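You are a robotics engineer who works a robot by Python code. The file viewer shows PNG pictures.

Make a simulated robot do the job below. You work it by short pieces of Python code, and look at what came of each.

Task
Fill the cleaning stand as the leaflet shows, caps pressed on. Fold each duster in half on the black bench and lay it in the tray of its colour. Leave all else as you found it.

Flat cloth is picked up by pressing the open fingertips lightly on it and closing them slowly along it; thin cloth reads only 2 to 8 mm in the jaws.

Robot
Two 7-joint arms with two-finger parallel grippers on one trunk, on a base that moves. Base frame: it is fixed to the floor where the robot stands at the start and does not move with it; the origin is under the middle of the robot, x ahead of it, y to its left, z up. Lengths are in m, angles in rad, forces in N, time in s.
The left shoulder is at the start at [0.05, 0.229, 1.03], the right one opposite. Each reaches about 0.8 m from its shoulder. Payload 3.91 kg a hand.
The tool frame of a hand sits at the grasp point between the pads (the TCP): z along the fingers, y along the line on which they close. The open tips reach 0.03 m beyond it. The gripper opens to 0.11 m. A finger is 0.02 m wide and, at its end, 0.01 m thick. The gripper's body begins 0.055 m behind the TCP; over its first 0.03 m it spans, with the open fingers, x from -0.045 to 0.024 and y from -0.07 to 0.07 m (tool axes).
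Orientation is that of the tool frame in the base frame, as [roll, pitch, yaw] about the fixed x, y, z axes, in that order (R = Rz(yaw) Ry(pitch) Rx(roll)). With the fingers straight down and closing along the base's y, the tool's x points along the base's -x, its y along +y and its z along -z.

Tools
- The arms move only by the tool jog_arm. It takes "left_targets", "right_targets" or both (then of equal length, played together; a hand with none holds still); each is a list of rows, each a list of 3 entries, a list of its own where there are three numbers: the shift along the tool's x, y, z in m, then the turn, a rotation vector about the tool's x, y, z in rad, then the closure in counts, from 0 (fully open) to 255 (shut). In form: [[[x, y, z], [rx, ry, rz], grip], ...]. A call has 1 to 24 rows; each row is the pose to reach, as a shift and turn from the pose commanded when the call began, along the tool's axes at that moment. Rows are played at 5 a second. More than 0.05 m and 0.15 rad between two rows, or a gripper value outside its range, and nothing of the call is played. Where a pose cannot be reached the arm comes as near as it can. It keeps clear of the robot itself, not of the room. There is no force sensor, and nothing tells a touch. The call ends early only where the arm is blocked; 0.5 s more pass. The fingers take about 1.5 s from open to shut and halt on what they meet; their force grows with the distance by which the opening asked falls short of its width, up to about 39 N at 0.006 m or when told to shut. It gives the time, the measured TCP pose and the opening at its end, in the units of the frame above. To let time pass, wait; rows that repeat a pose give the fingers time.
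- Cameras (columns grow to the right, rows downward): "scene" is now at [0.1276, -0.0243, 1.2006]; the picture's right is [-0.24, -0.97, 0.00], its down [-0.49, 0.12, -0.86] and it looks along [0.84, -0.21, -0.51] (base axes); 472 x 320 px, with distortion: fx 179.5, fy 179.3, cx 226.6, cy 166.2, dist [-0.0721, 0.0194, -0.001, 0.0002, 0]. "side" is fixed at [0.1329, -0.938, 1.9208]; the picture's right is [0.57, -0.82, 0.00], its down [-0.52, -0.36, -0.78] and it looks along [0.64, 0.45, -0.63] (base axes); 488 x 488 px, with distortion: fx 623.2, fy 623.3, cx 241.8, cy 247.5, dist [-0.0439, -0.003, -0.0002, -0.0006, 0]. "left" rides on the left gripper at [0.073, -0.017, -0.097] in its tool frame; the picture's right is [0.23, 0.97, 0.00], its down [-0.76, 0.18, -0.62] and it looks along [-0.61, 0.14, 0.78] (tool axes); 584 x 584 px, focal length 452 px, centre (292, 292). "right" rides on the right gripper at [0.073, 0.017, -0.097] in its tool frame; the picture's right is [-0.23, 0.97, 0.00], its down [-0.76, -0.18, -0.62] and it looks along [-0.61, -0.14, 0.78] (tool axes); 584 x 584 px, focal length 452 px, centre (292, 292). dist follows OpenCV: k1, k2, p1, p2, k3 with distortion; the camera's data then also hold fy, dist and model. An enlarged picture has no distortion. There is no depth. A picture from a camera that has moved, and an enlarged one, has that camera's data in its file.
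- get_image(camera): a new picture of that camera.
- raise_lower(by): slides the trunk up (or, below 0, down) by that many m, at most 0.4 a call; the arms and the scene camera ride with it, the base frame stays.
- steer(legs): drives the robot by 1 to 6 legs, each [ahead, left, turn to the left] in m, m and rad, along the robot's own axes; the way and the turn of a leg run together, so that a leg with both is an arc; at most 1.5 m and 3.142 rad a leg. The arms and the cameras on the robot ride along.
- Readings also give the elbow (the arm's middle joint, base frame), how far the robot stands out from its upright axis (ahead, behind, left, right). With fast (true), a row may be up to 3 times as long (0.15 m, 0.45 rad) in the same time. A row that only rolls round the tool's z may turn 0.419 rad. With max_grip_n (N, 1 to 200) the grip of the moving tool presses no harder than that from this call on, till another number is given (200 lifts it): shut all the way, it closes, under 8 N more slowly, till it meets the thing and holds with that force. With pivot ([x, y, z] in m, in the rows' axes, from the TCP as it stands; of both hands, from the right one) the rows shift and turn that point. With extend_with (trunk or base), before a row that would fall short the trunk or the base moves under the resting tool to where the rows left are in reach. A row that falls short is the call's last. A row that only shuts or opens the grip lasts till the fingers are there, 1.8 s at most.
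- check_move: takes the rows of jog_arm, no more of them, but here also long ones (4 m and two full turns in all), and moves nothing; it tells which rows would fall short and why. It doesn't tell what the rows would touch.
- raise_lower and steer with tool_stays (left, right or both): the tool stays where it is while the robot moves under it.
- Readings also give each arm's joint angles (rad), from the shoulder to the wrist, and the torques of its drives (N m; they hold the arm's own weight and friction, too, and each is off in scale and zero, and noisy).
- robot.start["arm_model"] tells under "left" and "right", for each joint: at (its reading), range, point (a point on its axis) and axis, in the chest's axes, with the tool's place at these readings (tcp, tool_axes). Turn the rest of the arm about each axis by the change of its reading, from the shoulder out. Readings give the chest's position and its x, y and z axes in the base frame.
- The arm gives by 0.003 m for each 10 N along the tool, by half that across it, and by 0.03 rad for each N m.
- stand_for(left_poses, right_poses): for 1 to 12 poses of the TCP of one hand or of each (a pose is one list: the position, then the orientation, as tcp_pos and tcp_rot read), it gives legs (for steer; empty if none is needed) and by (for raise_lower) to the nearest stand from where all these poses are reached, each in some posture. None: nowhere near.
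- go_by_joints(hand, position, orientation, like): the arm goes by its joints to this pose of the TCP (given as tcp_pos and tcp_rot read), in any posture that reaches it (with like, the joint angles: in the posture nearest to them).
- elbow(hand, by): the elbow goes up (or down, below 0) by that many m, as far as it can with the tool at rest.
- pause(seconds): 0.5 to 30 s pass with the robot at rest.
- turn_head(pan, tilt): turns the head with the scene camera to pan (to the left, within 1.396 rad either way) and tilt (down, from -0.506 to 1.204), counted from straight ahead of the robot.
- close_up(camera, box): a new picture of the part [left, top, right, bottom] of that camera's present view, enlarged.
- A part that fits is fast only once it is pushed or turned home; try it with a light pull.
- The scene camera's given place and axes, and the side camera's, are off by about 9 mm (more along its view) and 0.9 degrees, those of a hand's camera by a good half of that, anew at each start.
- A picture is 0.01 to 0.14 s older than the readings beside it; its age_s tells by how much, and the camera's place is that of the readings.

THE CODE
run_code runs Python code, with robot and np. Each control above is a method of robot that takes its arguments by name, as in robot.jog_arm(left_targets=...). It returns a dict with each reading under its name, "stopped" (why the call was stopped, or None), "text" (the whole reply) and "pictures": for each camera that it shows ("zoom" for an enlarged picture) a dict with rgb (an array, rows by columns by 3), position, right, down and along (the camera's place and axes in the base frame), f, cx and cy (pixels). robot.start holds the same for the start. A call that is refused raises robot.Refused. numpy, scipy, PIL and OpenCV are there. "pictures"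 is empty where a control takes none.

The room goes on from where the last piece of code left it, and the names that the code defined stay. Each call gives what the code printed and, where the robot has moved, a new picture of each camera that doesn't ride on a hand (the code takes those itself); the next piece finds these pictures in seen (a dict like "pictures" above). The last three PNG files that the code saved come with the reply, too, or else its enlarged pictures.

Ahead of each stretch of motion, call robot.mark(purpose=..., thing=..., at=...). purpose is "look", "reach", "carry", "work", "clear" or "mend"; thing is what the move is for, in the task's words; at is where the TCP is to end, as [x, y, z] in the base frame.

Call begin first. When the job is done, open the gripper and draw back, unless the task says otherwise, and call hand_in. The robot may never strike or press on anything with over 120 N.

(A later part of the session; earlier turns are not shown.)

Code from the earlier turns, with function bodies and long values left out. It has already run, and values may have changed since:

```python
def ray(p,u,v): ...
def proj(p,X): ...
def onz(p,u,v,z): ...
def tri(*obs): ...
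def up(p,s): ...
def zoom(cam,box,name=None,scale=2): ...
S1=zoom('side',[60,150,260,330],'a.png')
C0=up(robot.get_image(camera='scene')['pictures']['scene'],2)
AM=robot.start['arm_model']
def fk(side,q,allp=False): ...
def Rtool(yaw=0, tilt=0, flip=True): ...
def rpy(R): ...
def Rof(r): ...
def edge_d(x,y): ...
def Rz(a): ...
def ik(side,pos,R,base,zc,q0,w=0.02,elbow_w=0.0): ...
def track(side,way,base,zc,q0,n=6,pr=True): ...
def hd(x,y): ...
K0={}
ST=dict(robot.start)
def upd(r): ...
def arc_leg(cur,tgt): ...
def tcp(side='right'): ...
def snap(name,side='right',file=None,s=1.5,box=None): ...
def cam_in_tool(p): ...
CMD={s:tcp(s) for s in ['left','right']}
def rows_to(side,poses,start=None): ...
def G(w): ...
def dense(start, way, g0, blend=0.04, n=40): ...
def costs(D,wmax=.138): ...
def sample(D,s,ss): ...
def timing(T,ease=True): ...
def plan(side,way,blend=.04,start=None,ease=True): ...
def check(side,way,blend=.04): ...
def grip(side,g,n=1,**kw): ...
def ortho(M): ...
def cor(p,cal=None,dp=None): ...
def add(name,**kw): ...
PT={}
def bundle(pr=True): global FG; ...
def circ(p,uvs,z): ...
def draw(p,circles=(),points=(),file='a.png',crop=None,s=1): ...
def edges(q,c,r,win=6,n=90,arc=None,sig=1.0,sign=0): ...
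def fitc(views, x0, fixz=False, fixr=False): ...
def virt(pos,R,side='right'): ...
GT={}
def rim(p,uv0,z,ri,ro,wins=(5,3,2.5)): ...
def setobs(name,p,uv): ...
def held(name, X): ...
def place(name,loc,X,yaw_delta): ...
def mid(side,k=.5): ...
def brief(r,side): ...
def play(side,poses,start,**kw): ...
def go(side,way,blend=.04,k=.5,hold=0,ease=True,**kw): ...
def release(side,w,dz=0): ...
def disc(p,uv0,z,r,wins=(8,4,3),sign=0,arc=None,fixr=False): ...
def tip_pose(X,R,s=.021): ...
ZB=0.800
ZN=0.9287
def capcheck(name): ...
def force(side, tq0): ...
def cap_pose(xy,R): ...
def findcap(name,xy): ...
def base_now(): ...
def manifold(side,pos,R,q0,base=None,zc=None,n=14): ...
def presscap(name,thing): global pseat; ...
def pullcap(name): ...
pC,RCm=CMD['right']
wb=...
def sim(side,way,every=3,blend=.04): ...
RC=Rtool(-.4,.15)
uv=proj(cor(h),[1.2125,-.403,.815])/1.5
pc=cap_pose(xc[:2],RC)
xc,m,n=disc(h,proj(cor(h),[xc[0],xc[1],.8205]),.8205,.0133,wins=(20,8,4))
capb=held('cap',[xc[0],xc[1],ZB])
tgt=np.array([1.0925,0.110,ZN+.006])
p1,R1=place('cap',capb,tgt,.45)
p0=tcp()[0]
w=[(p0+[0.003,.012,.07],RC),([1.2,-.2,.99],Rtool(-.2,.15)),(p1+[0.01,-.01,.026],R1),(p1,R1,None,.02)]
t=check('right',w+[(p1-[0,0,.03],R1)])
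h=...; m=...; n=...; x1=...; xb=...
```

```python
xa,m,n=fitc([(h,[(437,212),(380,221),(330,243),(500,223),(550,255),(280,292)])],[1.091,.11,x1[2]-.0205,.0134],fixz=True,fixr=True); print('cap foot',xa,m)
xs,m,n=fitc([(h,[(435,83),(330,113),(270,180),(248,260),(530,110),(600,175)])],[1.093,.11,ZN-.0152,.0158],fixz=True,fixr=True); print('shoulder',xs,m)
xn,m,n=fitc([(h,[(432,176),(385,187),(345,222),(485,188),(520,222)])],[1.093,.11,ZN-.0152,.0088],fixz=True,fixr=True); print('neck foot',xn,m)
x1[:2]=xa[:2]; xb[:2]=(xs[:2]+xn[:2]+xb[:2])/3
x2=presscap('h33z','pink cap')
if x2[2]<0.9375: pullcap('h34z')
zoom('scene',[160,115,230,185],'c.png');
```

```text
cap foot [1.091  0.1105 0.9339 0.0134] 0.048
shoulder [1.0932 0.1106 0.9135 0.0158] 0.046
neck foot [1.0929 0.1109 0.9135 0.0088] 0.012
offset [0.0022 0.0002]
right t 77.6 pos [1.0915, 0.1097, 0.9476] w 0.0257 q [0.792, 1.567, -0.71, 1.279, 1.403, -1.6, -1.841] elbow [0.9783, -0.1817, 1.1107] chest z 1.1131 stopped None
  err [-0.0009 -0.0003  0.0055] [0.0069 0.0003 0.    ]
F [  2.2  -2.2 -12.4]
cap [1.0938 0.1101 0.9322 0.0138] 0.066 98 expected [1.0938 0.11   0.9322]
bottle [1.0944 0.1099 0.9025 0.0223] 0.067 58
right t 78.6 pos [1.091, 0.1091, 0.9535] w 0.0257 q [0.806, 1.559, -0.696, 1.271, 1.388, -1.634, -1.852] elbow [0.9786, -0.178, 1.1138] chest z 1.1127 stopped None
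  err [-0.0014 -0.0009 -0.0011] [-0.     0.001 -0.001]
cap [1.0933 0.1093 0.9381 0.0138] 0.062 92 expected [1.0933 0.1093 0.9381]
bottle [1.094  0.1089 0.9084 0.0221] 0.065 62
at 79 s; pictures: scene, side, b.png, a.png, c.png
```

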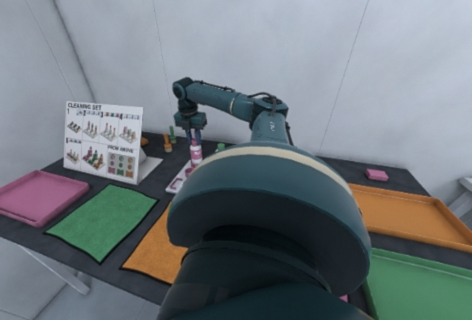

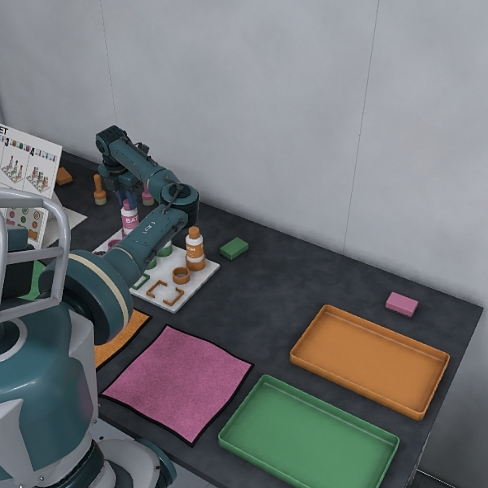

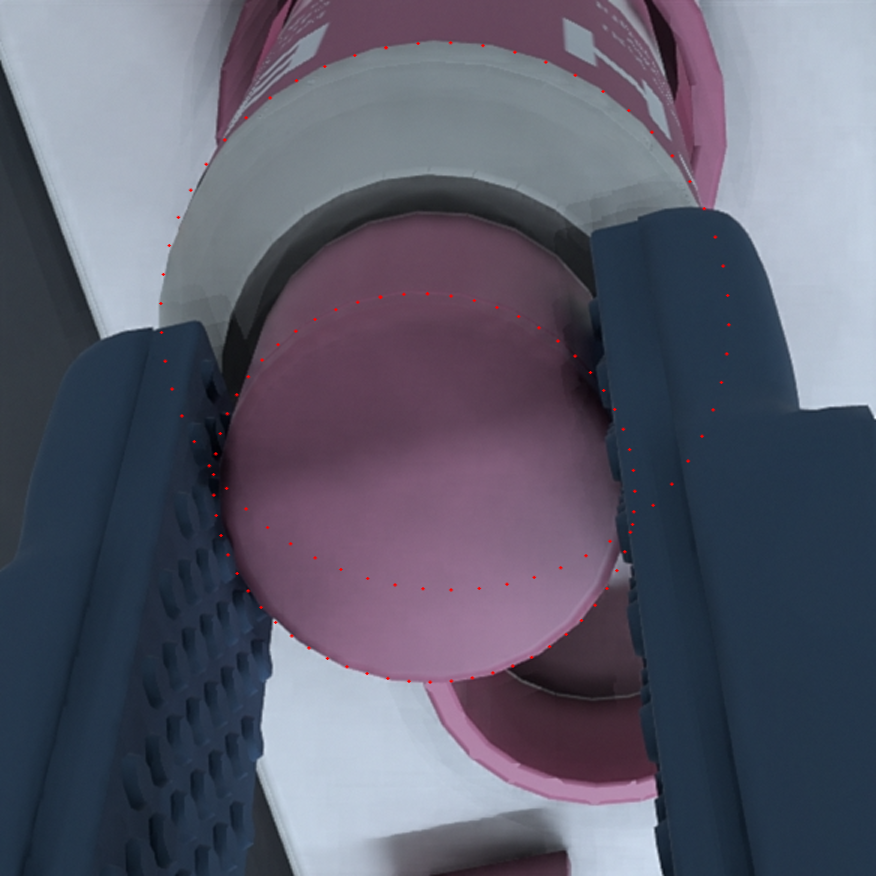

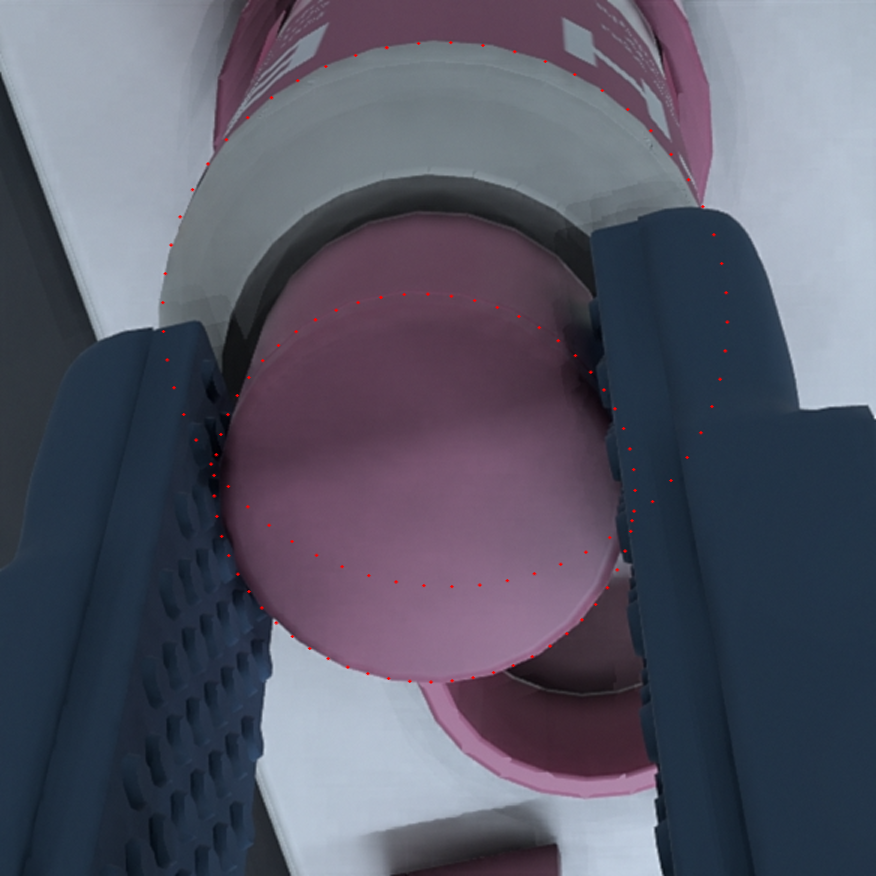

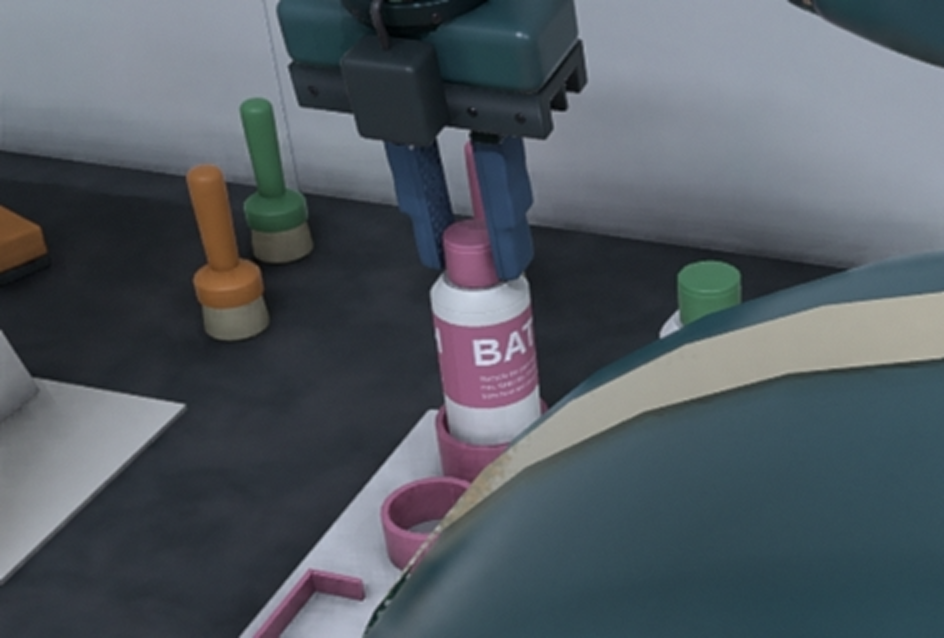

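```python
SA=zoom('side',[20,130,102,212],'a.png')
SB=zoom('side',[0,110,140,260],'b.png')
CA=zoom('scene',[55,90,185,195],'c.png')
print(cor(SA)['position'])
```

```text
[ 0.131  -0.9341  1.921 ]
at 79 s; pictures: a.png, b.png, c.png
```

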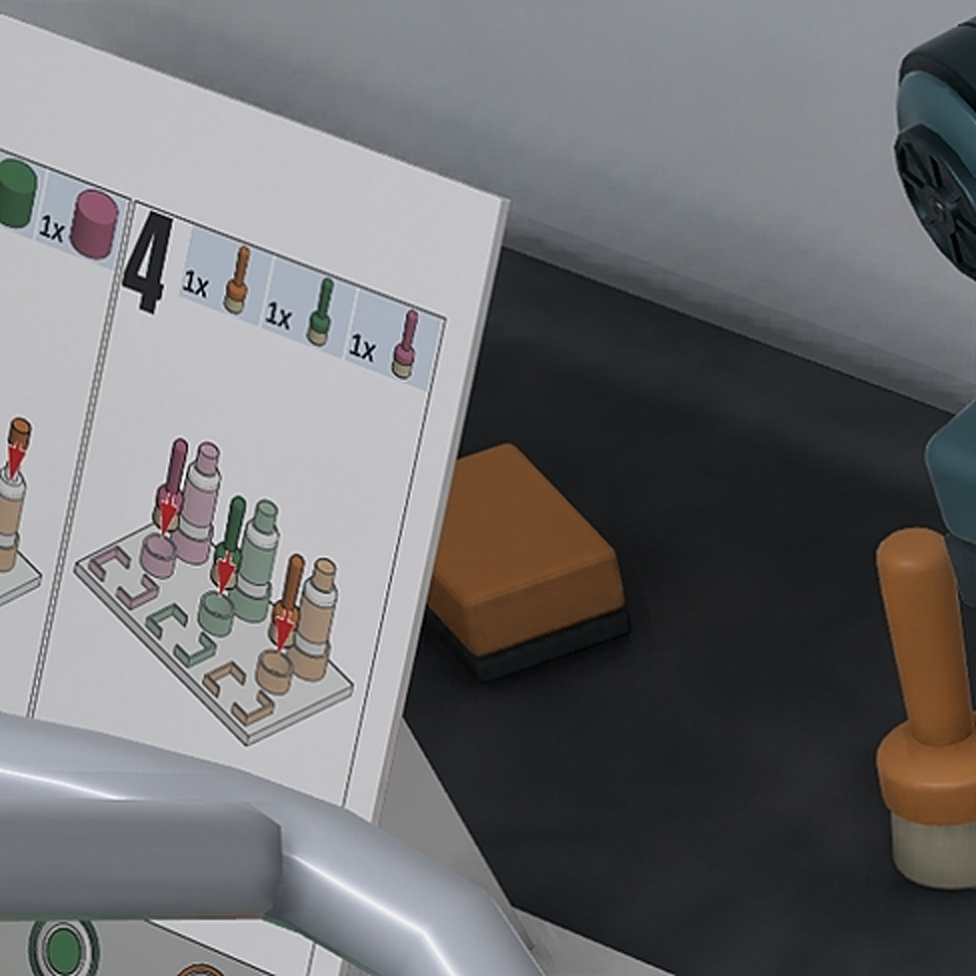

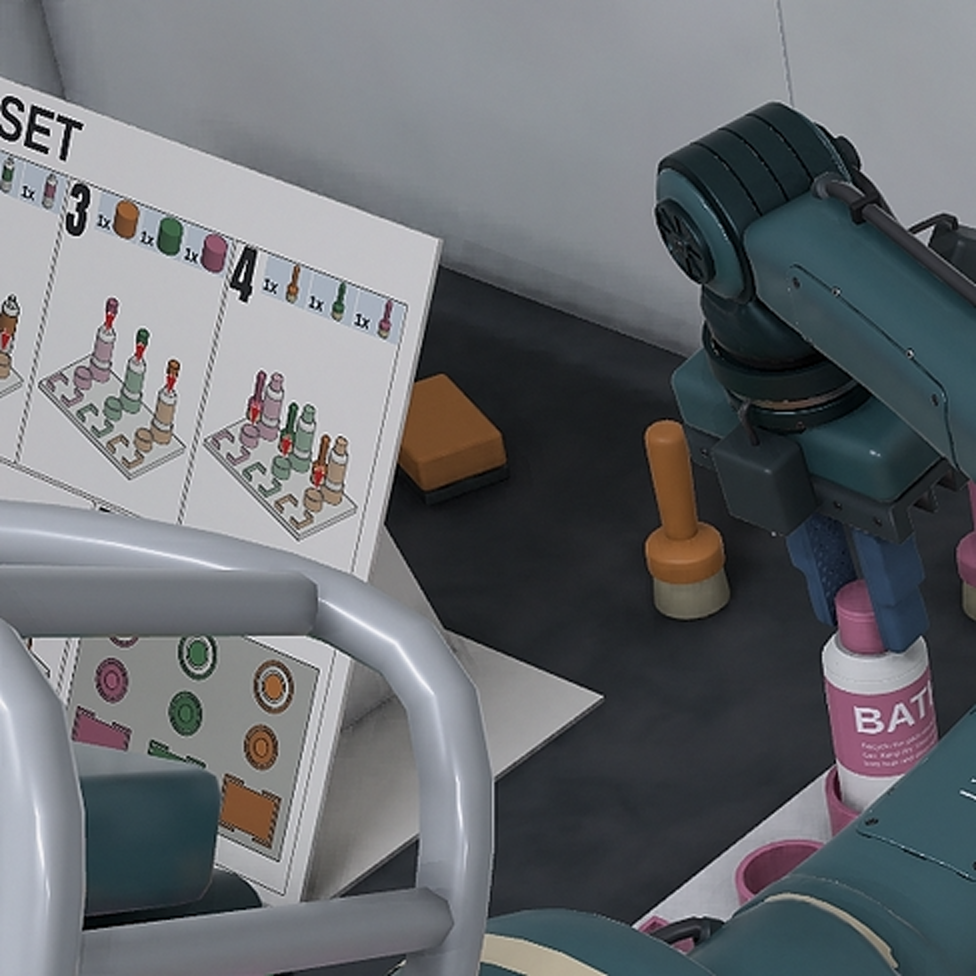

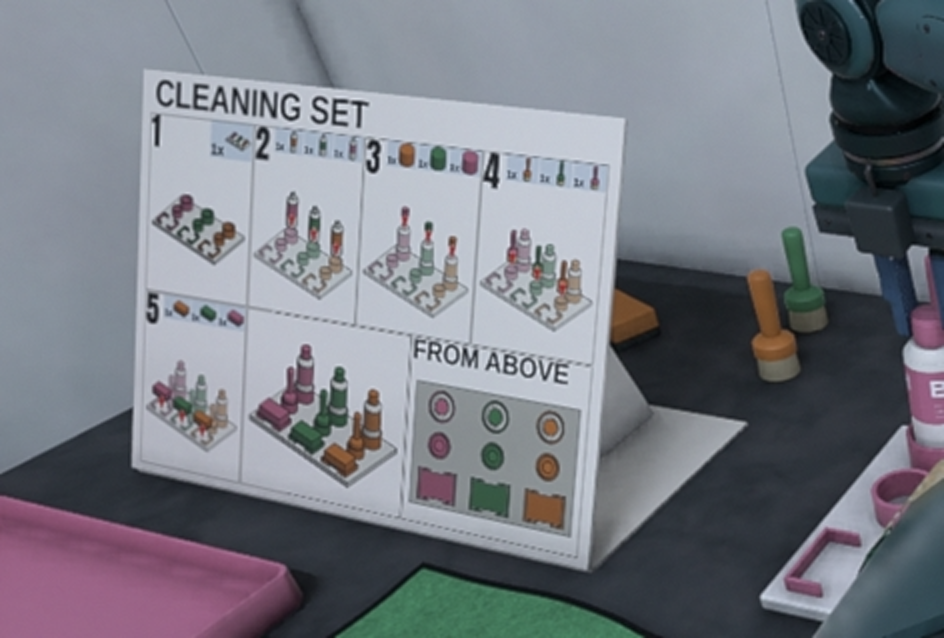

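```python
a,c=cor(SA),cor(CA)
print('leaf top right',tri((a,504,199),(c,625,118),(cor(C0),221,182)))
print('leaf bottom right',onz(c,590,571,.801),'bottom left',onz(c,134,470,.801),'base corner',onz(c,747,422,.802))
print('sponge top corner',tri((a,617,553),(c,656,313)))
def height(q,top,bot):
    B=onz(q,*bot,ZB); o,d=ray(q,*top); t=((B-o)[:2]@d[:2])/(d[:2]@d[:2]); return B,(o+t*d)
print('h',height(a,(617,553),(630,630)),height(a,(467,604),(481,681)))
for z in [.826]:
    T=np.array([onz(a,*uv,z) for uv in [(512,442),(618,551),(465,604)]]); print(T,np.linalg.norm(np.diff(T,axis=0),axis=1))
    print('centre',(T[0]+T[2])/2,'long dir',np.arctan2(*(T[0]-T[1])[[1,0]]),'short',np.arctan2(*(T[1]-T[2])[[1,0]]))
g=cor(K0['si_g']); 
print('pink h',height(g,(735,690),(724,758)))
T=np.array([onz(g,*uv,.826) for uv in [(500,437),(808,550),(733,672),(422,555)]]); print(T,np.linalg.norm(np.diff(T,axis=0),axis=1),T.mean(0))
s=cor(S1)
T=np.array([onz(s,*uv,.826) for uv in [(866,474),(919,508),(834,565),(781,527)]]); print(T,np.linalg.norm(np.diff(T,axis=0),axis=1),T.mean(0))
for k in PT:
    if k[0]=='f' or 'brush' in k: print(k,PT[k])
```

```text
leaf top right (array([1.0432, 0.2823, 1.0744]), [0.0014, 0.0041, 0.0035])
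leaf bottom right [0.9082 0.2882 0.801 ] bottom left [0.881 0.709 0.801] base corner [1.0994 0.3    0.802 ]
sponge top corner (array([1.2068, 0.4783, 0.8197]), [0.001, 0.001])
h (array([1.2014, 0.4733, 0.8   ]), array([1.2018, 0.473 , 0.825 ])) (array([1.1603, 0.4874, 0.8   ]), array([1.1608, 0.4871, 0.8248]))
[[1.223  0.5373 0.826 ]
 [1.2016 0.4722 0.826 ]
 [1.1594 0.486  0.826 ]] [0.0686 0.0445]
centre [1.1912 0.5117 0.826 ] long dir 1.25423286183194 short -0.31580849831989083
pink h (array([ 1.2687, -0.6652,  0.8   ]), array([ 1.2684, -0.664 ,  0.8199]))
[[ 1.3044 -0.5931  0.826 ]
 [ 1.3104 -0.6614  0.826 ]
 [ 1.2668 -0.663   0.826 ]
 [ 1.2609 -0.5949  0.826 ]] [0.0686 0.0436 0.0683] [ 1.2856 -0.6281  0.826 ]
[[ 1.2563 -0.1409  0.826 ]
 [ 1.2485 -0.1836  0.826 ]
 [ 1.1791 -0.1737  0.826 ]
 [ 1.1886 -0.1297  0.826 ]] [0.0435 0.0701 0.0451] [ 1.2181 -0.157   0.826 ]
brushO top [1.1793 0.3225 0.8977]
brushG top [1.2657 0.3494 0.8977]
brushP top [1.2619 0.1999 0.8975]
fO BR [ 0.9998 -0.1566  0.8234]
fO BL [ 0.9949 -0.0771  0.8239]
fO FL [ 0.941  -0.0799  0.824 ]
fG FL [0.9328 0.0294 0.8237]
fG BL [0.9886 0.0324 0.8243]
fP BR [0.9862 0.0643 0.8235]
at 79 s; pictures: none, as the robot has not moved
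```

```python
def cyl(c,r,z0,z1):
    a=np.linspace(0,2*np.pi,10,endpoint=False); return np.array([[c[0]+r*np.cos(t),c[1]+r*np.sin(t),z] for t in a for z in np.linspace(z0,z1,max(2,int((z1-z0)/.012)+1))])
def brushpts(c,dz=0): return np.r_[cyl(c,.018,.8+dz,.845+dz),cyl(c,.008,.845+dz,.898+dz)]
L0,L1,L2=np.array([.908,.286,.8]),np.array([.881,.709,.8]),np.array([1.047,.290,1.076])
OB={'leaflet':np.array([L0+(L1-L0)*a+(L2-L0)*b for a in np.linspace(0,1,30) for b in np.linspace(0,1,24)]+[[1.0+.09*b-.06*(y-.3),y,.97-.17*b] for b in np.linspace(0,1,12) for y in np.linspace(.38,.62,8)]),
    'bottles':np.concatenate([np.r_[cyl(PT[k],.022,.81,.91),cyl(PT[k],.0135,.91,.935)] for k in['ringO','ringG','ringP']])}
for k in 'OGP': OB['brush'+k]=brushpts(PT['brush%s top'%k])
def boxd(X,lo,hi): return np.linalg.norm(np.maximum(np.maximum(lo-X,X-hi),0),axis=1).min()
def segd(X,a,b):
    t=np.clip((X-a)@(b-a)/((b-a)@(b-a)),0,1); return np.linalg.norm(X-a-t[:,None]*(b-a),axis=1).min()
def clear(p,R,J,w=.05,skip=(),side='right'):
    out={}; sy=1 if side=='right' else -1
    for k,X in OB.items():
        if k in skip: continue
        Xl=(X-p)@R
        d={'upper':segd(X,J[1],J[3])-.055,'fore':segd(X,J[3],J[5])-.048,'wrist':segd(X,J[5],p-R[:,2]*.12)-.048,
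           'rail':boxd(Xl,[-.025,-.07,-.115],[.025,.07,-.055]),'box':boxd(Xl,[-.047,-.025,-.1],[0,.025,-.055]),
           'cam':boxd(Xl,[.05,sy*.017-.028,-.135],[.105,sy*.017+.028,-.08]),
           'fing':min(boxd(Xl,[-.012,w/2,-.055],[.012,w/2+.018,.03]),boxd(Xl,[-.012,-w/2-.018,-.055],[.012,-w/2,.03]))}
        m=min(d,key=d.get); out[k]=(round(float(d[m]),3),m)
    return out
def simw(side,way,base=None,zc=None,q0=None,blend=.04,skip=(),pr=True,start=None,w=.05):
    if base is None: base,zc=base_now()
    q=np.array(ST[side+'_joint angles'] if q0 is None else q0,float)
    if start is None:
        T,R=fk(side,q); B=Rz(base[2]); start=(B@T+[base[0],base[1],zc],B@R)
    worst={};emax=0;zmin=9
    for p,R,g in plan(side,way,blend,start):
        q,e,J=ik(side,p,R,base,zc,q); emax=max(emax,e); zmin=min(zmin,J[3][2])
        for k,v in clear(p,R,J,w,skip,side).items():
            if k not in worst or v[0]<worst[k][0]: worst[k]=v
    if pr: print(np.round(way[-1][0],3),q.round(2),'elb',J[3].round(2),'min z %.2f'%zmin,'ERR %.3f'%emax if emax>.001 else '',{k:v for k,v in worst.items() if v[0]<.06})
    return q
def station(ys,d=None):
    b,_=base_now(); v=np.array([np.cos(b[2]),np.sin(b[2])]); s=(Rz(b[2])@[.05,-.229,0])[:2]+b[:2]
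    m=(ys-s[1])/v[1]; return [b[0]+m*v[0],b[1]+m*v[1],b[2]],m
def brush_pose(xy,R,dz=0): return tip_pose([xy[0],xy[1],.876+dz],R,.010)
BP={k:PT['brush%s top'%k][:2] for k in 'OGP'}
def simbrush(ys,zc,spec,q):
    b,_=station(ys); ob0=dict(OB)
    for k,(y0,t,y1) in spec.items():
        Ra,Rb=Rtool(y0,t),Rtool(y1,t); pa=brush_pose(BP[k],Ra); pb=brush_pose(PT['sring'+k],Rb,.0125)
        print(k)
        q=simw('right',[(pa+[0,0,.07],Ra),(pa,Ra)],b,zc,q,skip=['brush'+k],w=.04)
        q=simw('right',[(pa+[0,0,.09],Ra),(pb+[0,0,.08],Rb),(pb,Rb)],b,zc,q,skip=['brush'+k],w=.02)
        OB['brush'+k]=brushpts(PT['sring'+k],.0125)
        q=simw('right',[(pb+[0,0,.09],Rb)],b,zc,q,pr=False)
    OB.update(ob0); return q
b,zc=base_now(); print(b,zc,edge_d(*b[:2]))
for ys,zc2 in [(.12,1.19)]:
    b2,m=station(ys); print(b2,m)
    q0=np.array(ST['right_joint angles'])
    # the hand rides along at first
    q0=simw('right',[(np.array([1.09,.0,1.0]),Rtool(.1,.3))],b,zc,q0)
    simbrush(ys,zc2,dict(P=(.15,.4,0.07),G=(.75,.62,-.2),O=(1.2,.4,-.3)),q0)
```

```text
[0.4455, -0.2886, np.float64(1.6410564253420987)] 1.1127 0.17402996112460498
[np.float64(0.4213858930103327), np.float64(0.05404703307967412), np.float64(1.6410564253420987)] 0.343494511505224
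[1.09 0.   1.  ] [ 0.89  2.05 -1.    1.72  1.57 -1.4  -1.82] elb [ 0.96 -0.3   1.2 ] min z 1.14  {'bottles': (0.0, 'fing')}
P
[1.258 0.199 0.885] [ 1.26  1.88 -2.03  0.97  1.9  -0.67 -2.58] elb [0.95 0.07 1.21] min z 1.21  {'leaflet': (0.009, 'box')}
[1.022 0.105 0.898] [ 0.81  2.41 -1.99  2.15  0.78 -0.48 -1.23] elb [ 0.88 -0.03  1.34] min z 1.22  {'bottles': (0.01, 'fing')}
G
[1.261 0.345 0.884] [-1.11  1.87 -0.61  0.82 -2.18 -0.47  1.97] elb [0.94 0.22 1.21] min z 1.21  {'leaflet': (0.015, 'fore'), 'bottles': (0.012, 'fing'), 'brushO': (0.008, 'box'), 'brushP': (0.043, 'fing')}
[ 1.028 -0.003  0.897] [-0.51  2.03 -1.7   2.16 -0.54 -0.84  0.92] elb [0.93 0.2  1.29] min z 1.23  {'leaflet': (0.027, 'fore'), 'bottles': (0.01, 'fing'), 'brushO': (0.03, 'box'), 'brushP': (0.04, 'rail')}
O
[1.178 0.319 0.885] [-1.    2.06 -0.97  1.13 -1.97 -0.79  1.48] elb [0.92 0.26 1.25] min z 1.25  {'leaflet': (0.018, 'fore'), 'bottles': (0.007, 'fing'), 'brushG': (0.043, 'fing'), 'brushP': (0.048, 'fing')}
[ 1.037 -0.113  0.898] [-0.49  1.8  -2.07  1.84 -1.14 -0.92  1.56] elb [0.95 0.16 1.24] min z 1.24  {'leaflet': (0.033, 'fore'), 'bottles': (0.009, 'fing'), 'brushG': (0.039, 'rail')}
at 79 s; pictures: none, as the robot has not moved
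```

```python
import itertools,time
_M={s:(np.array(AM[s]['point']),np.array(AM[s]['axis'])/np.linalg.norm(AM[s]['axis'],axis=1)[:,None],np.array(AM[s]['at']),np.array(AM[s]['tcp']),ortho(np.array(AM[s]['tool_axes']).T),np.array(AM[s]['range'])) for s in AM}
def skew(a): return np.array([[0,-a[2],a[1]],[a[2],0,-a[0]],[-a[1],a[0],0]])
_K={s:[skew(a) for a in _M[s][1]] for s in AM}; _K2={s:[k@k for k in _K[s]] for s in AM}; I3=np.eye(3)
def fkj(side,q):
    Pt,Ax,at,T0,R0,_=_M[side]; R=I3; t=np.zeros(3); P=np.zeros((7,3)); A=np.zeros((7,3)); d=q-at; s,c=np.sin(d),1-np.cos(d)
    for i in range(7):
        P[i]=R@Pt[i]+t; A[i]=R@Ax[i]; R=R@(I3+s[i]*_K[side][i]+c[i]*_K2[side][i]); t=P[i]-R@Pt[i]
    T=R@T0+t; return T,R@R0,P,np.r_[np.cross(A,T-P).T,A.T*.3]
def ik(side,pos,R,base,zc,q0):
    B=Rz(base[2]); o=np.array([base[0],base[1],zc]); p=B.T@(np.array(pos)-o); Rr=B.T@R; lim=_M[side][5]; lo,hi=lim[:,0]+.01,lim[:,1]-.01; q=np.array(q0,float)
    for it in range(25):
        T,RR,P,J=fkj(side,q); E=Rr@RR.T; e=np.r_[p-T,.15*np.array([E[2,1]-E[1,2],E[0,2]-E[2,0],E[1,0]-E[0,1]])]; n=np.linalg.norm(e)
        if n<2e-4: break
        e=e*min(1,.02/n); fr=np.ones(7)
        for _ in range(3):
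            Jf=J*fr; dq=Jf.T@np.linalg.solve(Jf@Jf.T+1e-5*np.eye(6),e)
            bad=((q>=hi-1e-6)&(dq>0))|((q<=lo+1e-6)&(dq<0))
            if not bad.any(): break
            fr[bad]=0
        q=np.clip(q+dq*min(1,.2/max(np.abs(dq).max(),1e-9)),lo,hi)
    return q,n,P@B.T+o
def run(side,way,base,zc,q,skip=(),w=.04,blend=.04):
    T,R,_,_=fkj(side,q); B=Rz(base[2]); start=(B@T+[base[0],base[1],zc],B@R); lim=_M[side][5]
    D=dense(start,way,0,blend,n=4); s=np.r_[0,np.cumsum(costs(D))]
    worst={};emax=0;mm=9;zmin=9
    for p,R,g in sample(D,s,timing(s[-1],False)):
        q,e,J=ik(side,p,R,base,zc,q); emax=max(emax,e); mm=min(mm,(q-lim[:,0]).min(),(lim[:,1]-q).min()); zmin=min(zmin,J[3][2])
        for k,v in clear(p,R,J,w,skip,side).items():
            if k not in worst or v[0]<worst[k][0]: worst[k]=v
    return q,emax,mm,worst,J,zmin
def trybrush(k,y0,t,y1,b,zc,q):
    Ra,Rb=Rtool(y0,t),Rtool(y1,t); pa=brush_pose(BP[k],Ra); pb=brush_pose(PT['sring'+k],Rb,.0125)
    q1,e,m,wo,J,z=run('right',[(pa+[0,0,.09],Ra),(pa,Ra),(pa+[0,0,.09],Ra),(pb+[0,0,.09],Rb),(pb,Rb),(pb+[0,0,.09],Rb)],b,zc,q,skip=['brush'+k])
    return q1,e,m,wo
t0=time.time()
b,zc=base_now(); qn=np.array(ST['right_joint angles'])
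qs=run('right',[(np.array([1.12,-.02,1.0]),Rtool(.3,.45))],b,zc,qn)[0]; print(qs)
for ys in [-.1,-.05,0]:
  for zc2 in [1.11,1.17]:
    b2,_=station(ys)
    for k,opts in dict(O=[(1.2,.5,0),(1.2,.65,0),(1.2,.5,-.4),(1.2,.65,-.4)],P=[(.3,.45,0),(.3,.6,0)]).items():
      for o in opts:
        q1,e,m,wo=trybrush(k,*o,b2,zc2,qs)
        if e<.001: print(ys,zc2,k,o,'margin %.2f'%m,q1.round(2),{a:v for a,v in wo.items() if v[0]<.05})
print(time.time()-t0)
```

```text
[ 0.8607  2.1865 -1.1035  1.7791  1.514  -1.1364 -2.0176]
-0.1 1.11 P (0.3, 0.45, 0) margin 0.38 [ 0.75  2.18 -0.96  2.06  1.45 -1.33 -1.41] {'bottles': (0.018, 'fing')}
-0.1 1.11 P (0.3, 0.6, 0) margin 0.36 [ 0.78  2.15 -0.98  2.15  1.25 -1.4  -1.27] {'bottles': (0.018, 'fing')}
-0.1 1.17 P (0.3, 0.45, 0) margin 0.44 [ 0.73  2.11 -1.11  2.07  1.31 -1.21 -1.29] {'bottles': (0.017, 'fing')}
-0.1 1.17 P (0.3, 0.6, 0) margin 0.36 [ 0.75  2.07 -1.14  2.15  1.11 -1.31 -1.15] {'bottles': (0.017, 'fing')}
-0.05 1.11 P (0.3, 0.45, 0) margin 0.22 [ 0.84  2.34 -1.1   2.15  1.46 -1.24 -1.47] {'bottles': (0.017, 'fing')}
-0.05 1.11 P (0.3, 0.6, 0) margin 0.23 [ 0.82  2.33 -1.11  2.25  1.26 -1.27 -1.31] {'bottles': (0.017, 'fing')}
-0.05 1.17 P (0.3, 0.45, 0) margin 0.30 [ 0.79  2.26 -1.25  2.17  1.3  -1.1  -1.33] {'bottles': (0.018, 'fing')}
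-0.05 1.17 P (0.3, 0.6, 0) margin 0.26 [ 0.8   2.23 -1.28  2.25  1.08 -1.19 -1.16] {'bottles': (0.017, 'fing')}
0 1.11 P (0.3, 0.45, 0) margin 0.05 [ 0.87  2.51 -1.23  2.22  1.47 -1.12 -1.57] {'leaflet': (0.045, 'rail'), 'bottles': (0.017, 'fing')}
0 1.11 P (0.3, 0.6, 0) margin 0.06 [ 0.87  2.51 -1.24  2.32  1.25 -1.14 -1.38] {'leaflet': (0.045, 'rail'), 'bottles': (0.017, 'fing')}
0 1.17 P (0.3, 0.45, 0) margin 0.15 [ 0.82  2.42 -1.38  2.24  1.28 -0.98 -1.4 ] {'leaflet': (0.046, 'rail'), 'bottles': (0.018, 'fing')}
0 1.17 P (0.3, 0.6, 0) margin 0.17 [ 0.86  2.39 -1.42  2.32  1.03 -1.08 -1.2 ] {'leaflet': (0.045, 'rail'), 'bottles': (0.018, 'fing')}
3.3066821098327637
at 79 s; pictures: none, as the robot has not moved
```

```python
def brush_pose(xy,R,dz=0): return tip_pose([xy[0],xy[1],.880+dz],R,.012)
t0=time.time(); RES={}
opts=dict(O=list(itertools.product([.7,1.0],[.45,.6],[-.8,-1.2,-1.5])),G=list(itertools.product([.5,.7],[.7,.85],[-.6,-1.0,-1.4])),P=list(itertools.product([.2],[.4,.55],[0,-.5])))
ob0=dict(OB)
for ys in [-.03,.02,.07]:
  for zc2 in [1.11,1.17]:
    b2,_=station(ys)
    for k in 'OGP':
      OB.update(ob0)
      for kk in 'OGP'[:'OGP'.index(k)]: OB['brush'+kk]=brushpts(PT['sring'+kk],.0125)
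      L=[]
      for o in opts[k]:
        q1,e,m,wo=trybrush(k,*o,b2,zc2,qs)
        if e<.001: L.append((min(m/4,min(v[0] for v in wo.values())),o,round(m,2),{a:v for a,v in wo.items() if v[0]<.04}))
      L.sort(key=lambda x:-x[0]); RES[ys,zc2,k]=L
      for l in L[:2]: print(ys,zc2,k,l[1:])
OB.update(ob0); print(time.time()-t0)
```

```text
-0.03 1.11 O ((0.7, 0.6, -1.5), np.float64(0.01), {'leaflet': (0.01, 'rail'), 'bottles': (0.006, 'fing')})
-0.03 1.11 O ((1.0, 0.6, -1.5), np.float64(0.01), {'leaflet': (0.019, 'rail'), 'bottles': (0.007, 'fing')})
-0.03 1.11 G ((0.5, 0.85, -0.6), np.float64(0.12), {'leaflet': (0.019, 'wrist'), 'bottles': (0.017, 'fing')})
-0.03 1.11 G ((0.7, 0.85, -0.6), np.float64(0.13), {'leaflet': (0.03, 'rail'), 'bottles': (0.017, 'fing')})
-0.03 1.11 P ((0.2, 0.4, 0), np.float64(0.15), {'bottles': (0.023, 'fing')})
-0.03 1.11 P ((0.2, 0.55, 0), np.float64(0.15), {'bottles': (0.023, 'fing')})
-0.03 1.17 O ((0.7, 0.6, -1.5), np.float64(0.09), {'leaflet': (0.008, 'rail'), 'bottles': (0.007, 'fing')})
-0.03 1.17 O ((0.7, 0.6, -1.2), np.float64(0.02), {'leaflet': (0.008, 'rail'), 'bottles': (0.009, 'fing')})
-0.03 1.17 G ((0.5, 0.7, -0.6), np.float64(0.16), {'leaflet': (0.029, 'fore'), 'bottles': (0.018, 'fing')})
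-0.03 1.17 G ((0.5, 0.85, -0.6), np.float64(0.19), {'leaflet': (0.018, 'wrist'), 'bottles': (0.017, 'fing')})
-0.03 1.17 P ((0.2, 0.4, 0), np.float64(0.23), {'bottles': (0.024, 'fing')})
-0.03 1.17 P ((0.2, 0.55, 0), np.float64(0.24), {'bottles': (0.024, 'fing')})
0.02 1.11 G ((0.7, 0.85, -1.0), np.float64(0.14), {'leaflet': (0.003, 'rail'), 'bottles': (0.009, 'fing')})
0.02 1.11 G ((0.7, 0.85, -1.4), np.float64(0.07), {'leaflet': (0.003, 'rail'), 'bottles': (0.006, 'fing')})
0.02 1.11 P ((0.2, 0.55, -0.5), np.float64(0.14), {'leaflet': (0.029, 'rail'), 'bottles': (0.021, 'fing')})
0.02 1.11 P ((0.2, 0.4, -0.5), np.float64(0.1), {'leaflet': (0.03, 'rail'), 'bottles': (0.02, 'fing')})
0.02 1.17 O ((0.7, 0.45, -0.8), np.float64(0.01), {'leaflet': (0.007, 'rail'), 'bottles': (0.013, 'fing')})
0.02 1.17 O ((0.7, 0.45, -1.2), np.float64(0.01), {'leaflet': (0.007, 'rail'), 'bottles': (0.01, 'fing')})
0.02 1.17 G ((0.5, 0.85, -0.6), np.float64(0.11), {'leaflet': (0.017, 'rail'), 'bottles': (0.017, 'fing')})
0.02 1.17 G ((0.7, 0.85, -0.6), np.float64(0.1), {'leaflet': (0.015, 'rail'), 'bottles': (0.017, 'fing')})
0.02 1.17 P ((0.2, 0.55, 0), np.float64(0.09), {'leaflet': (0.034, 'rail'), 'bottles': (0.024, 'fing')})
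0.02 1.17 P ((0.2, 0.4, 0), np.float64(0.08), {'leaflet': (0.036, 'rail'), 'bottles': (0.024, 'fing')})
0.07 1.11 G ((0.7, 0.7, -1.4), np.float64(0.04), {'leaflet': (0.001, 'rail'), 'bottles': (0.006, 'fing')})
0.07 1.11 G ((0.5, 0.7, -1.4), np.float64(0.04), {'leaflet': (-0.001, 'wrist'), 'bottles': (0.006, 'fing')})
0.07 1.11 P ((0.2, 0.4, -0.5), np.float64(0.01), {'leaflet': (0.009, 'rail'), 'bottles': (0.018, 'fing')})
0.07 1.11 P ((0.2, 0.55, -0.5), np.float64(0.01), {'leaflet': (0.006, 'rail'), 'bottles': (0.018, 'fing')})
0.07 1.17 O ((0.7, 0.45, -0.8), np.float64(0.01), {'leaflet': (0.007, 'rail'), 'bottles': (0.015, 'fing')})
0.07 1.17 O ((0.7, 0.45, -1.2), np.float64(0.01), {'leaflet': (0.007, 'rail'), 'bottles': (0.009, 'fing')})
0.07 1.17 G ((0.7, 0.85, -1.0), np.float64(0.1), {'leaflet': (0.012, 'box'), 'bottles': (0.009, 'fing')})
0.07 1.17 G ((0.5, 0.7, -1.0), np.float64(0.03), {'leaflet': (0.01, 'box'), 'bottles': (0.009, 'fing')})
0.07 1.17 P ((0.2, 0.55, -0.5), np.float64(0.1), {'leaflet': (0.024, 'rail'), 'bottles': (0.02, 'fing')})
0.07 1.17 P ((0.2, 0.4, -0.5), np.float64(0.05), {'leaflet': (0.026, 'rail'), 'bottles': (0.02, 'fing')})
12.86933422088623
at 79 s; pictures: none, as the robot has not moved
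```

```python
def brush_pose(xy,R,dz=0): return tip_pose([xy[0],xy[1],.882+dz],R,.015)
t0=time.time()
for ys in [-.04,-.01]:
  for zc2 in [1.11,1.16]:
    b2,_=station(ys); OB.update(ob0); L=[]
    for o in itertools.product([.55,.7,.85,1.0],[.6,.7,.8],[-.3,-.6]):
        q1,e,m,wo=trybrush('G',*o,b2,zc2,qs)
        if e<.001: L.append((min(m/4,min(v[0] for k,v in wo.items() if k!='bottles')),o,round(m,2),{a:v for a,v in wo.items() if v[0]<.05}))
    L.sort(key=lambda x:-x[0])
    for l in L[:3]: print(ys,zc2,'G',l[1:])
    L=[]
    OB['brushG']=brushpts(PT['sringG'],.0125);OB['brushP']=brushpts(PT['sringP'],.0125)
    for y0,t in itertools.product([1.0,1.3,1.6],[.35,.45,.55]):
        Ra=Rtool(y0,t); pa=brush_pose(BP['O'],Ra)
        q1,e,m,wo,J,z=run('right',[(np.array([1.19,.2,.98]),Ra),(pa+[0,0,.07],Ra),(pa,Ra),(pa+[0,0,.07],Ra)],b2,zc2,qs,skip=['brushO'])
        if e<.001: L.append((min(m/4,min(v[0] for k,v in wo.items())),(y0,t),round(m,2),q1.round(2),{a:v for a,v in wo.items() if v[0]<.06}))
    L.sort(key=lambda x:-x[0])
    for l in L[:2]: print(ys,zc2,'O',l[1:])
OB.update(ob0); print(time.time()-t0)
```

```text
-0.04 1.11 G ((0.7, 0.8, -0.6), np.float64(0.13), {'leaflet': (0.035, 'rail'), 'bottles': (0.02, 'fing'), 'brushO': (0.04, 'box')})
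-0.04 1.11 G ((0.55, 0.8, -0.6), np.float64(0.12), {'leaflet': (0.028, 'wrist'), 'bottles': (0.02, 'fing'), 'brushO': (0.037, 'box')})
-0.04 1.11 G ((0.55, 0.7, -0.6), np.float64(0.07), {'leaflet': (0.03, 'rail'), 'bottles': (0.02, 'fing'), 'brushO': (0.045, 'box')})
-0.04 1.16 G ((0.7, 0.8, -0.6), np.float64(0.2), {'leaflet': (0.035, 'rail'), 'bottles': (0.02, 'fing'), 'brushO': (0.035, 'box')})
-0.04 1.16 G ((0.55, 0.7, -0.6), np.float64(0.16), {'leaflet': (0.034, 'fore'), 'bottles': (0.02, 'fing'), 'brushO': (0.038, 'box')})
-0.04 1.16 G ((0.55, 0.8, -0.6), np.float64(0.2), {'leaflet': (0.028, 'wrist'), 'bottles': (0.02, 'fing'), 'brushO': (0.029, 'box')})
-0.01 1.11 G ((0.7, 0.8, -0.6), np.float64(0.03), {'leaflet': (0.019, 'rail'), 'bottles': (0.02, 'fing'), 'brushO': (0.026, 'box')})
-0.01 1.11 G ((0.55, 0.8, -0.6), np.float64(0.02), {'leaflet': (0.017, 'rail'), 'bottles': (0.02, 'fing'), 'brushO': (0.021, 'box')})
-0.01 1.11 G ((0.55, 0.7, -0.6), np.float64(0.01), {'leaflet': (0.02, 'rail'), 'bottles': (0.02, 'fing'), 'brushO': (0.029, 'box')})
-0.01 1.16 G ((0.7, 0.8, -0.6), np.float64(0.13), {'leaflet': (0.026, 'rail'), 'bottles': (0.02, 'fing'), 'brushO': (0.035, 'box')})
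-0.01 1.16 G ((0.55, 0.8, -0.6), np.float64(0.13), {'leaflet': (0.024, 'rail'), 'bottles': (0.02, 'fing'), 'brushO': (0.026, 'box')})
-0.01 1.16 G ((0.7, 0.7, -0.6), np.float64(0.08), {'leaflet': (0.026, 'rail'), 'bottles': (0.02, 'fing'), 'brushO': (0.043, 'box')})
10.057331323623657
at 79 s; pictures: none, as the robot has not moved
```

```python
def trybrush(k,y0,t,y1,b,zc,q):
    Ra,Rb=Rtool(y0,t),Rtool(y1,t); pa=brush_pose(BP[k],Ra); pb=brush_pose(PT['sring'+k],Rb,.0125); wo={};e=0;m=9
    for way in ([(pa+[0,0,.07],Ra),(pa,Ra)],[(pa+[0,0,.09],Ra),(pb+[0,0,.09],Rb),(pb,Rb)],[(pb+[0,0,.08],Rb)]):
        q,e1,m1,w1,J,z=run('right',way,b,zc,q,skip=['brush'+k],w=.034); e=max(e,e1); m=min(m,m1)
        for a,v in w1.items(): wo[a]=min(v,wo.get(a,v))
    return q,e,m,wo
t0=time.time()
for ys in [-.05,-.02,0.02]:
  for zc2 in [1.11,1.16]:
    b2,_=station(ys); OB.update(ob0); L=[]
    for o in itertools.product([.55,.8,1.05],[.55,.7,.85],[-.6]):
        q1,e,m,wo=trybrush('G',*o,b2,zc2,qs)
        if e<.001: L.append((min(m/4,min(v[0] for k,v in wo.items() if k!='bottles')),o,round(m,2),{a:v for a,v in wo.items() if v[0]<.05}))
    L.sort(key=lambda x:-x[0])
    for l in L[:3]: print(ys,zc2,'G',l[1:])
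    L=[]
    for y0,t in itertools.product([1.0,1.3,1.6],[.35,.45,.55]):
        Ra=Rtool(y0,t); pa=brush_pose(BP['O'],Ra)
        q1,e,m,wo,J,z=run('right',[(np.array([1.19,.2,.98]),Ra),(pa+[0,0,.07],Ra),(pa,Ra)],b2,zc2,qs,skip=['brushO','brushP'],w=.034)
        if e<.001: L.append((min(m/4,min(v[0] for k,v in wo.items())),(y0,t),round(m,2),q1.round(2),{a:v for a,v in wo.items() if v[0]<.06}))
    L.sort(key=lambda x:-x[0])
    for l in L[:2]: print(ys,zc2,'O',l[1:])
OB.update(ob0); print(time.time()-t0)
```

```text
-0.05 1.11 G ((0.8, 0.85, -0.6), np.float64(0.04), {'leaflet': (0.039, 'rail'), 'bottles': (0.013, 'fing'), 'brushO': (0.01, 'box'), 'brushP': (0.041, 'rail')})
-0.05 1.11 G ((0.55, 0.7, -0.6), np.float64(0.13), {'leaflet': (0.034, 'rail'), 'bottles': (0.014, 'fing'), 'brushO': (0.007, 'box')})
-0.05 1.11 G ((0.55, 0.85, -0.6), np.float64(0.2), {'leaflet': (0.025, 'wrist'), 'bottles': (0.013, 'fing'), 'brushO': (0.0, 'box')})
-0.05 1.16 G ((0.55, 0.7, -0.6), np.float64(0.19), {'leaflet': (0.032, 'fore'), 'bottles': (0.014, 'fing'), 'brushO': (0.007, 'box')})
-0.05 1.16 G ((0.55, 0.85, -0.6), np.float64(0.21), {'leaflet': (0.025, 'wrist'), 'bottles': (0.013, 'fing'), 'brushO': (0.0, 'box')})
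-0.02 1.11 G ((0.8, 0.85, -0.6), np.float64(0.08), {'leaflet': (0.029, 'rail'), 'bottles': (0.013, 'fing'), 'brushO': (0.01, 'box'), 'brushP': (0.041, 'rail')})
-0.02 1.11 G ((0.55, 0.7, -0.6), np.float64(0.03), {'leaflet': (0.02, 'rail'), 'bottles': (0.014, 'fing'), 'brushO': (0.007, 'box')})
-0.02 1.11 G ((0.55, 0.55, -0.6), np.float64(0.01), {'leaflet': (0.022, 'rail'), 'bottles': (0.014, 'fing'), 'brushO': (0.019, 'box')})
-0.02 1.16 G ((0.55, 0.7, -0.6), np.float64(0.13), {'leaflet': (0.027, 'rail'), 'bottles': (0.014, 'fing'), 'brushO': (0.007, 'box')})
-0.02 1.16 G ((0.8, 0.85, -0.6), np.float64(0.01), {'leaflet': (0.029, 'rail'), 'bottles': (0.013, 'fing'), 'brushO': (0.01, 'box'), 'brushP': (0.041, 'rail')})
-0.02 1.16 G ((0.55, 0.85, -0.6), np.float64(0.17), {'leaflet': (0.023, 'rail'), 'bottles': (0.013, 'fing'), 'brushO': (0.0, 'box')})
0.02 1.11 G ((0.8, 0.85, -0.6), np.float64(0.01), {'leaflet': (0.005, 'rail'), 'bottles': (0.013, 'fing'), 'brushO': (0.01, 'box'), 'brushP': (0.041, 'rail')})
0.02 1.11 G ((0.55, 0.85, -0.6), np.float64(0.01), {'leaflet': (0.0, 'rail'), 'bottles': (0.013, 'fing'), 'brushO': (0.0, 'box')})
0.02 1.16 G ((0.55, 0.7, -0.6), np.float64(0.02), {'leaflet': (0.011, 'rail'), 'bottles': (0.014, 'fing'), 'brushO': (0.007, 'box')})
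0.02 1.16 G ((0.55, 0.85, -0.6), np.float64(0.1), {'leaflet': (0.011, 'rail'), 'bottles': (0.013, 'fing'), 'brushO': (0.0, 'box')})
8.032180547714233
at 79 s; pictures: none, as the robot has not moved
```

```python
def seq(ways,b,zc,q,skip,w=.034):
    for way in ways:
        q,e,m,wo,J,z=run('right',way,b,zc,q,skip=skip,w=w,blend=.03)
        print('  ',np.round(way[-1][0],3),q.round(2),'elb',J[3].round(2),'m %.2f'%m,'ERR %.3f'%e if e>.001 else '',{a:v for a,v in wo.items() if v[0]<.05})
    return q
for ys,zc2,tG,yG in [(-.025,1.13,.6,-.9),(-.035,1.11,.62,-.8)]:
    print(ys,zc2); b2,m=station(ys); OB.update(ob0); print(m)
    Ra,Rb=Rtool(.3,.45),Rtool(-.1,.45); pa=brush_pose(BP['P'],Ra); pb=brush_pose(PT['sringP'],Rb,.0125)
    q=run('right',[(np.array([1.09,.11,1.0]),tcp()[1]),(np.array([1.22,0.0,.98]),Ra)],b,zc,qn)[0]
    q=seq([[(pa+[-.01,0,.07],Ra),(pa,Ra)],[(pa+[-.01,0,.07],Ra),(np.array([1.13,.185,.965]),Rtool(.1,.45)),(np.array([1.02,.165,.965]),Rb),(pb+[0,0,.05],Rb),(pb,Rb)]],b2,zc2,q,['brushP'])
    OB['brushP']=brushpts(PT['sringP'],.0125)
    Ra,Rc=Rtool(.6,tG),Rtool(yG,tG); pa=brush_pose(BP['G'],Ra); pc=brush_pose(PT['sringG'],Rc,.0125)
    q=seq([[(pb+[0,0,.09],Rb),(np.array([1.2,.18,.985]),Rtool(.4,.55)),(pa+[-.01,-.01,.06],Ra),(pa,Ra)],[(pa+[0,0,.06],Ra),(np.array([1.24,.2,.99]),Rtool(.3,tG)),(np.array([1.15,.05,1.0]),Rtool(-.3,tG)),(np.array([1.03,.05,.99]),Rc),(pc+[0,0,.05],Rc),(pc,Rc)]],b2,zc2,q,['brushG'])
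    OB['brushG']=brushpts(PT['sringG'],.0125)
    Ra=Rtool(1.3,.5); pa=brush_pose(BP['O'],Ra)
    q=seq([[(pc+[0,0,.09],Rc),(np.array([1.18,.15,.985]),Rtool(.6,.5)),(pa+[0,-.01,.06],Ra),(pa,Ra)]],b2,zc2,q,['brushO'])
OB.update(ob0)
```

```text
-0.025 1.13
0.1981358789771666
   [1.256 0.198 0.896] [ 0.84  1.73 -1.33  0.95  1.67 -0.87 -2.49] elb [ 0.97 -0.02  1.15] m 0.52  {}
   [1.019 0.106 0.908] [ 0.82  2.23 -1.41  2.18  1.18 -1.07 -1.17] elb [ 0.92 -0.13  1.25] m 0.27  {'leaflet': (0.043, 'rail'), 'bottles': (0.019, 'fing')}
   [1.259 0.345 0.894] [ 1.02  1.27 -0.92  0.43  1.28 -0.88 -2.94] elb [0.94 0.09 1.08] m 0.06  {'leaflet': (0.036, 'fore'), 'bottles': (0.027, 'fing'), 'brushO': (0.015, 'box'), 'brushP': (0.014, 'fing')}
   [1.028 0.002 0.907] [ 0.78  2.27 -1.51  2.13  1.31 -1.31 -0.58] elb [ 0.92 -0.14  1.26] m 0.12  {'leaflet': (0.044, 'fore'), 'bottles': (0.007, 'fing'), 'brushP': (0.035, 'box')}
   [1.177 0.316 0.895] [ 1.09  1.72 -1.44  1.33  1.54 -0.72 -2.99] elb [ 0.97 -0.02  1.15] m 0.01 ERR 0.068 {'leaflet': (0.017, 'fore'), 'bottles': (0.014, 'fing'), 'brushG': (0.013, 'fing')}
-0.035 1.11
0.18811114569936954
   [1.256 0.198 0.896] [ 0.82  1.73 -1.23  0.94  1.62 -0.94 -2.48] elb [ 0.97 -0.03  1.14] m 0.52  {}
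   [1.019 0.106 0.908] [ 0.84  2.24 -1.34  2.18  1.24 -1.13 -1.22] elb [ 0.92 -0.14  1.23] m 0.27  {'leaflet': (0.043, 'rail'), 'bottles': (0.019, 'fing')}
   [1.259 0.344 0.894] [ 1.04  1.26 -0.83  0.44  1.17 -0.92 -2.92] elb [0.94 0.09 1.07] m 0.08  {'leaflet': (0.039, 'fore'), 'bottles': (0.027, 'fing'), 'brushO': (0.014, 'box'), 'brushP': (0.014, 'fing')}
   [1.027 0.002 0.907] [ 0.8   2.3  -1.46  2.17  1.28 -1.36 -0.65] elb [ 0.91 -0.15  1.24] m 0.11  {'leaflet': (0.042, 'fore'), 'bottles': (0.01, 'fing'), 'brushP': (0.03, 'rail')}
   [1.177 0.316 0.895] [ 0.98  1.71 -1.27  1.32  1.54 -0.77 -2.99] elb [ 0.97 -0.03  1.14] m 0.01 ERR 0.070 {'leaflet': (0.015, 'fore'), 'bottles': (0.016, 'fing'), 'brushG': (0.014, 'fing')}
at 79 s; pictures: none, as the robot has not moved
```

```python
OB['wall']=np.array([[1.36-0.069*y+0.01,y,z] for y in np.linspace(-.8,.8,60) for z in np.linspace(.8,1.4,24)])
ob0=dict(OB)
def flipw(q):
    q=np.array(q); q[4]+=-np.pi*np.sign(q[4]); q[5]*=-1; q[6]+=-np.pi*np.sign(q[6]); return q
ys=-.035; b2,m=station(ys); dv=np.r_[np.array(b2[:2])-b[:2],0]
Ra,Rb=Rtool(.3,.45),Rtool(-.1,.45); pa=brush_pose(BP['P'],Ra); pb=brush_pose(PT['sringP'],Rb,.0125)
pup=np.array([1.115,.08,1.04]); Rup=Rtool(.1,.25)
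q1=run('right',[(np.array([1.091,.109,.99]),tcp()[1]),(pup,Rup)],b,zc,qn)[0]
pend=pa+[-.012,0,.10]-dv
q2=flipw(run('right',[(pend,Ra)],b,zc,q1)[0]); print(q1,q2,pend)
B=Rz(b[2]);o=np.array([b[0],b[1],zc])
for t in np.linspace(0,1,11):
    q=q1+(q2-q1)*t; T,R,P,_=fkj('right',q); p=B@T+o; R=B@R
    print(p.round(3),R[:,2].round(2),{a:v for a,v in clear(p,R,P@B.T+o).items() if v[0]<.1})
q=q2
q=seq([[(pa+[-.01,0,.07],Ra),(pa,Ra)],[(pa+[-.01,0,.07],Ra),(np.array([1.13,.185,.965]),Rtool(.1,.45)),(np.array([1.02,.165,.965]),Rb),(pb+[0,0,.05],Rb),(pb,Rb)]],b2,zc,q,['brushP'])
OB['brushP']=brushpts(PT['sringP'],.0125)
tG=.62;Ra,Rc=Rtool(.6,tG),Rtool(-.7,tG); pa=brush_pose(BP['G'],Ra); pc=brush_pose(PT['sringG'],Rc,.0125)
q=seq([[(pb+[0,0,.09],Rb),(np.array([1.2,.18,.985]),Rtool(.4,.55)),(pa+[-.01,-.01,.06],Ra),(pa,Ra)],[(pa+[0,0,.06],Ra),(np.array([1.24,.2,.99]),Rtool(.3,tG)),(np.array([1.15,.05,1.0]),Rtool(-.3,tG)),(np.array([1.03,.05,.99]),Rc),(pc+[0,0,.05],Rc),(pc,Rc)]],b2,zc,q,['brushG'])
OB['brushG']=brushpts(PT['sringG'],.0125)
Ra=Rtool(1.3,.5); pa=brush_pose(BP['O'],Ra)
q=seq([[(pc+[0,0,.09],Rc),(np.array([1.18,.15,.985]),Rtool(.6,.5)),(pa+[0,-.01,.06],Ra),(pa,Ra)]],b2,zc,q,['brushO'])
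OB.update(ob0)
```

```text
[ 0.9156  1.6285 -0.5916  1.303   1.2761 -1.8001 -1.9831] [ 0.8911  1.8075 -0.9707  1.025  -1.6774  1.2253  0.6508] [1.2568 0.0104 0.9955]
[1.115 0.08  1.04 ] [ 0.25  0.02 -0.97] {'bottles': (0.073, 'fing')}
[1.191 0.099 1.066] [ 0.59  0.15 -0.79] {}
[1.249 0.114 1.115] [ 0.83  0.26 -0.5 ] {'wall': (0.077, 'fing')}
[1.275 0.13  1.172] [ 0.91  0.38 -0.16] {'wall': (0.05, 'fing')}
[1.272 0.154 1.216] [0.83 0.54 0.11] {'wall': (0.041, 'fing')}
[1.249 0.181 1.23 ] [0.65 0.73 0.21] {'wall': (0.057, 'fing')}
[1.222 0.201 1.206] [0.45 0.88 0.11] {'wall': (0.083, 'fing')}
[1.207 0.2   1.151] [ 0.32  0.94 -0.15] {'wall': (0.09, 'cam')}
[1.211 0.169 1.082] [ 0.28  0.83 -0.48] {'wall': (0.078, 'cam')}
[1.231 0.103 1.024] [ 0.33  0.55 -0.77] {'wall': (0.057, 'cam')}
[1.257 0.01  0.995] [ 0.42  0.13 -0.9 ] {'wall': (0.044, 'cam')}
   [1.256 0.198 0.896] [ 0.86  1.72 -1.26  0.94 -1.53  0.94  0.66] elb [ 0.97 -0.03  1.14] m 0.77  {'wall': (0.032, 'cam')}
   [1.019 0.106 0.908] [ 0.88  2.23 -1.37  2.18 -1.91  1.15  1.92] elb [ 0.92 -0.15  1.23] m 0.29  {'leaflet': (0.043, 'rail'), 'bottles': (0.019, 'fing'), 'wall': (0.039, 'cam')}
   [1.259 0.344 0.894] [ 1.06  1.26 -0.89  0.44 -1.94  0.91  0.22] elb [0.94 0.09 1.07] m 0.23  {'leaflet': (0.039, 'fore'), 'bottles': (0.027, 'fing'), 'brushO': (0.014, 'box'), 'brushP': (0.014, 'fing'), 'wall': (0.034, 'cam')}
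   [1.027 0.001 0.907] [ 0.87  2.32 -1.51  2.21 -1.95  1.36  2.43] elb [ 0.91 -0.17  1.24] m 0.17  {'leaflet': (0.042, 'fore'), 'bottles': (0.012, 'fing'), 'brushP': (0.028, 'rail'), 'wall': (0.034, 'cam')}
   [1.177 0.316 0.895] [ 1.11  1.6  -1.34  0.93 -1.21  0.93 -0.43] elb [ 0.97 -0.    1.11] m 0.10  {'bottles': (0.019, 'fing'), 'brushG': (0.012, 'fing')}
at 79 s; pictures: none, as the robot has not moved
```

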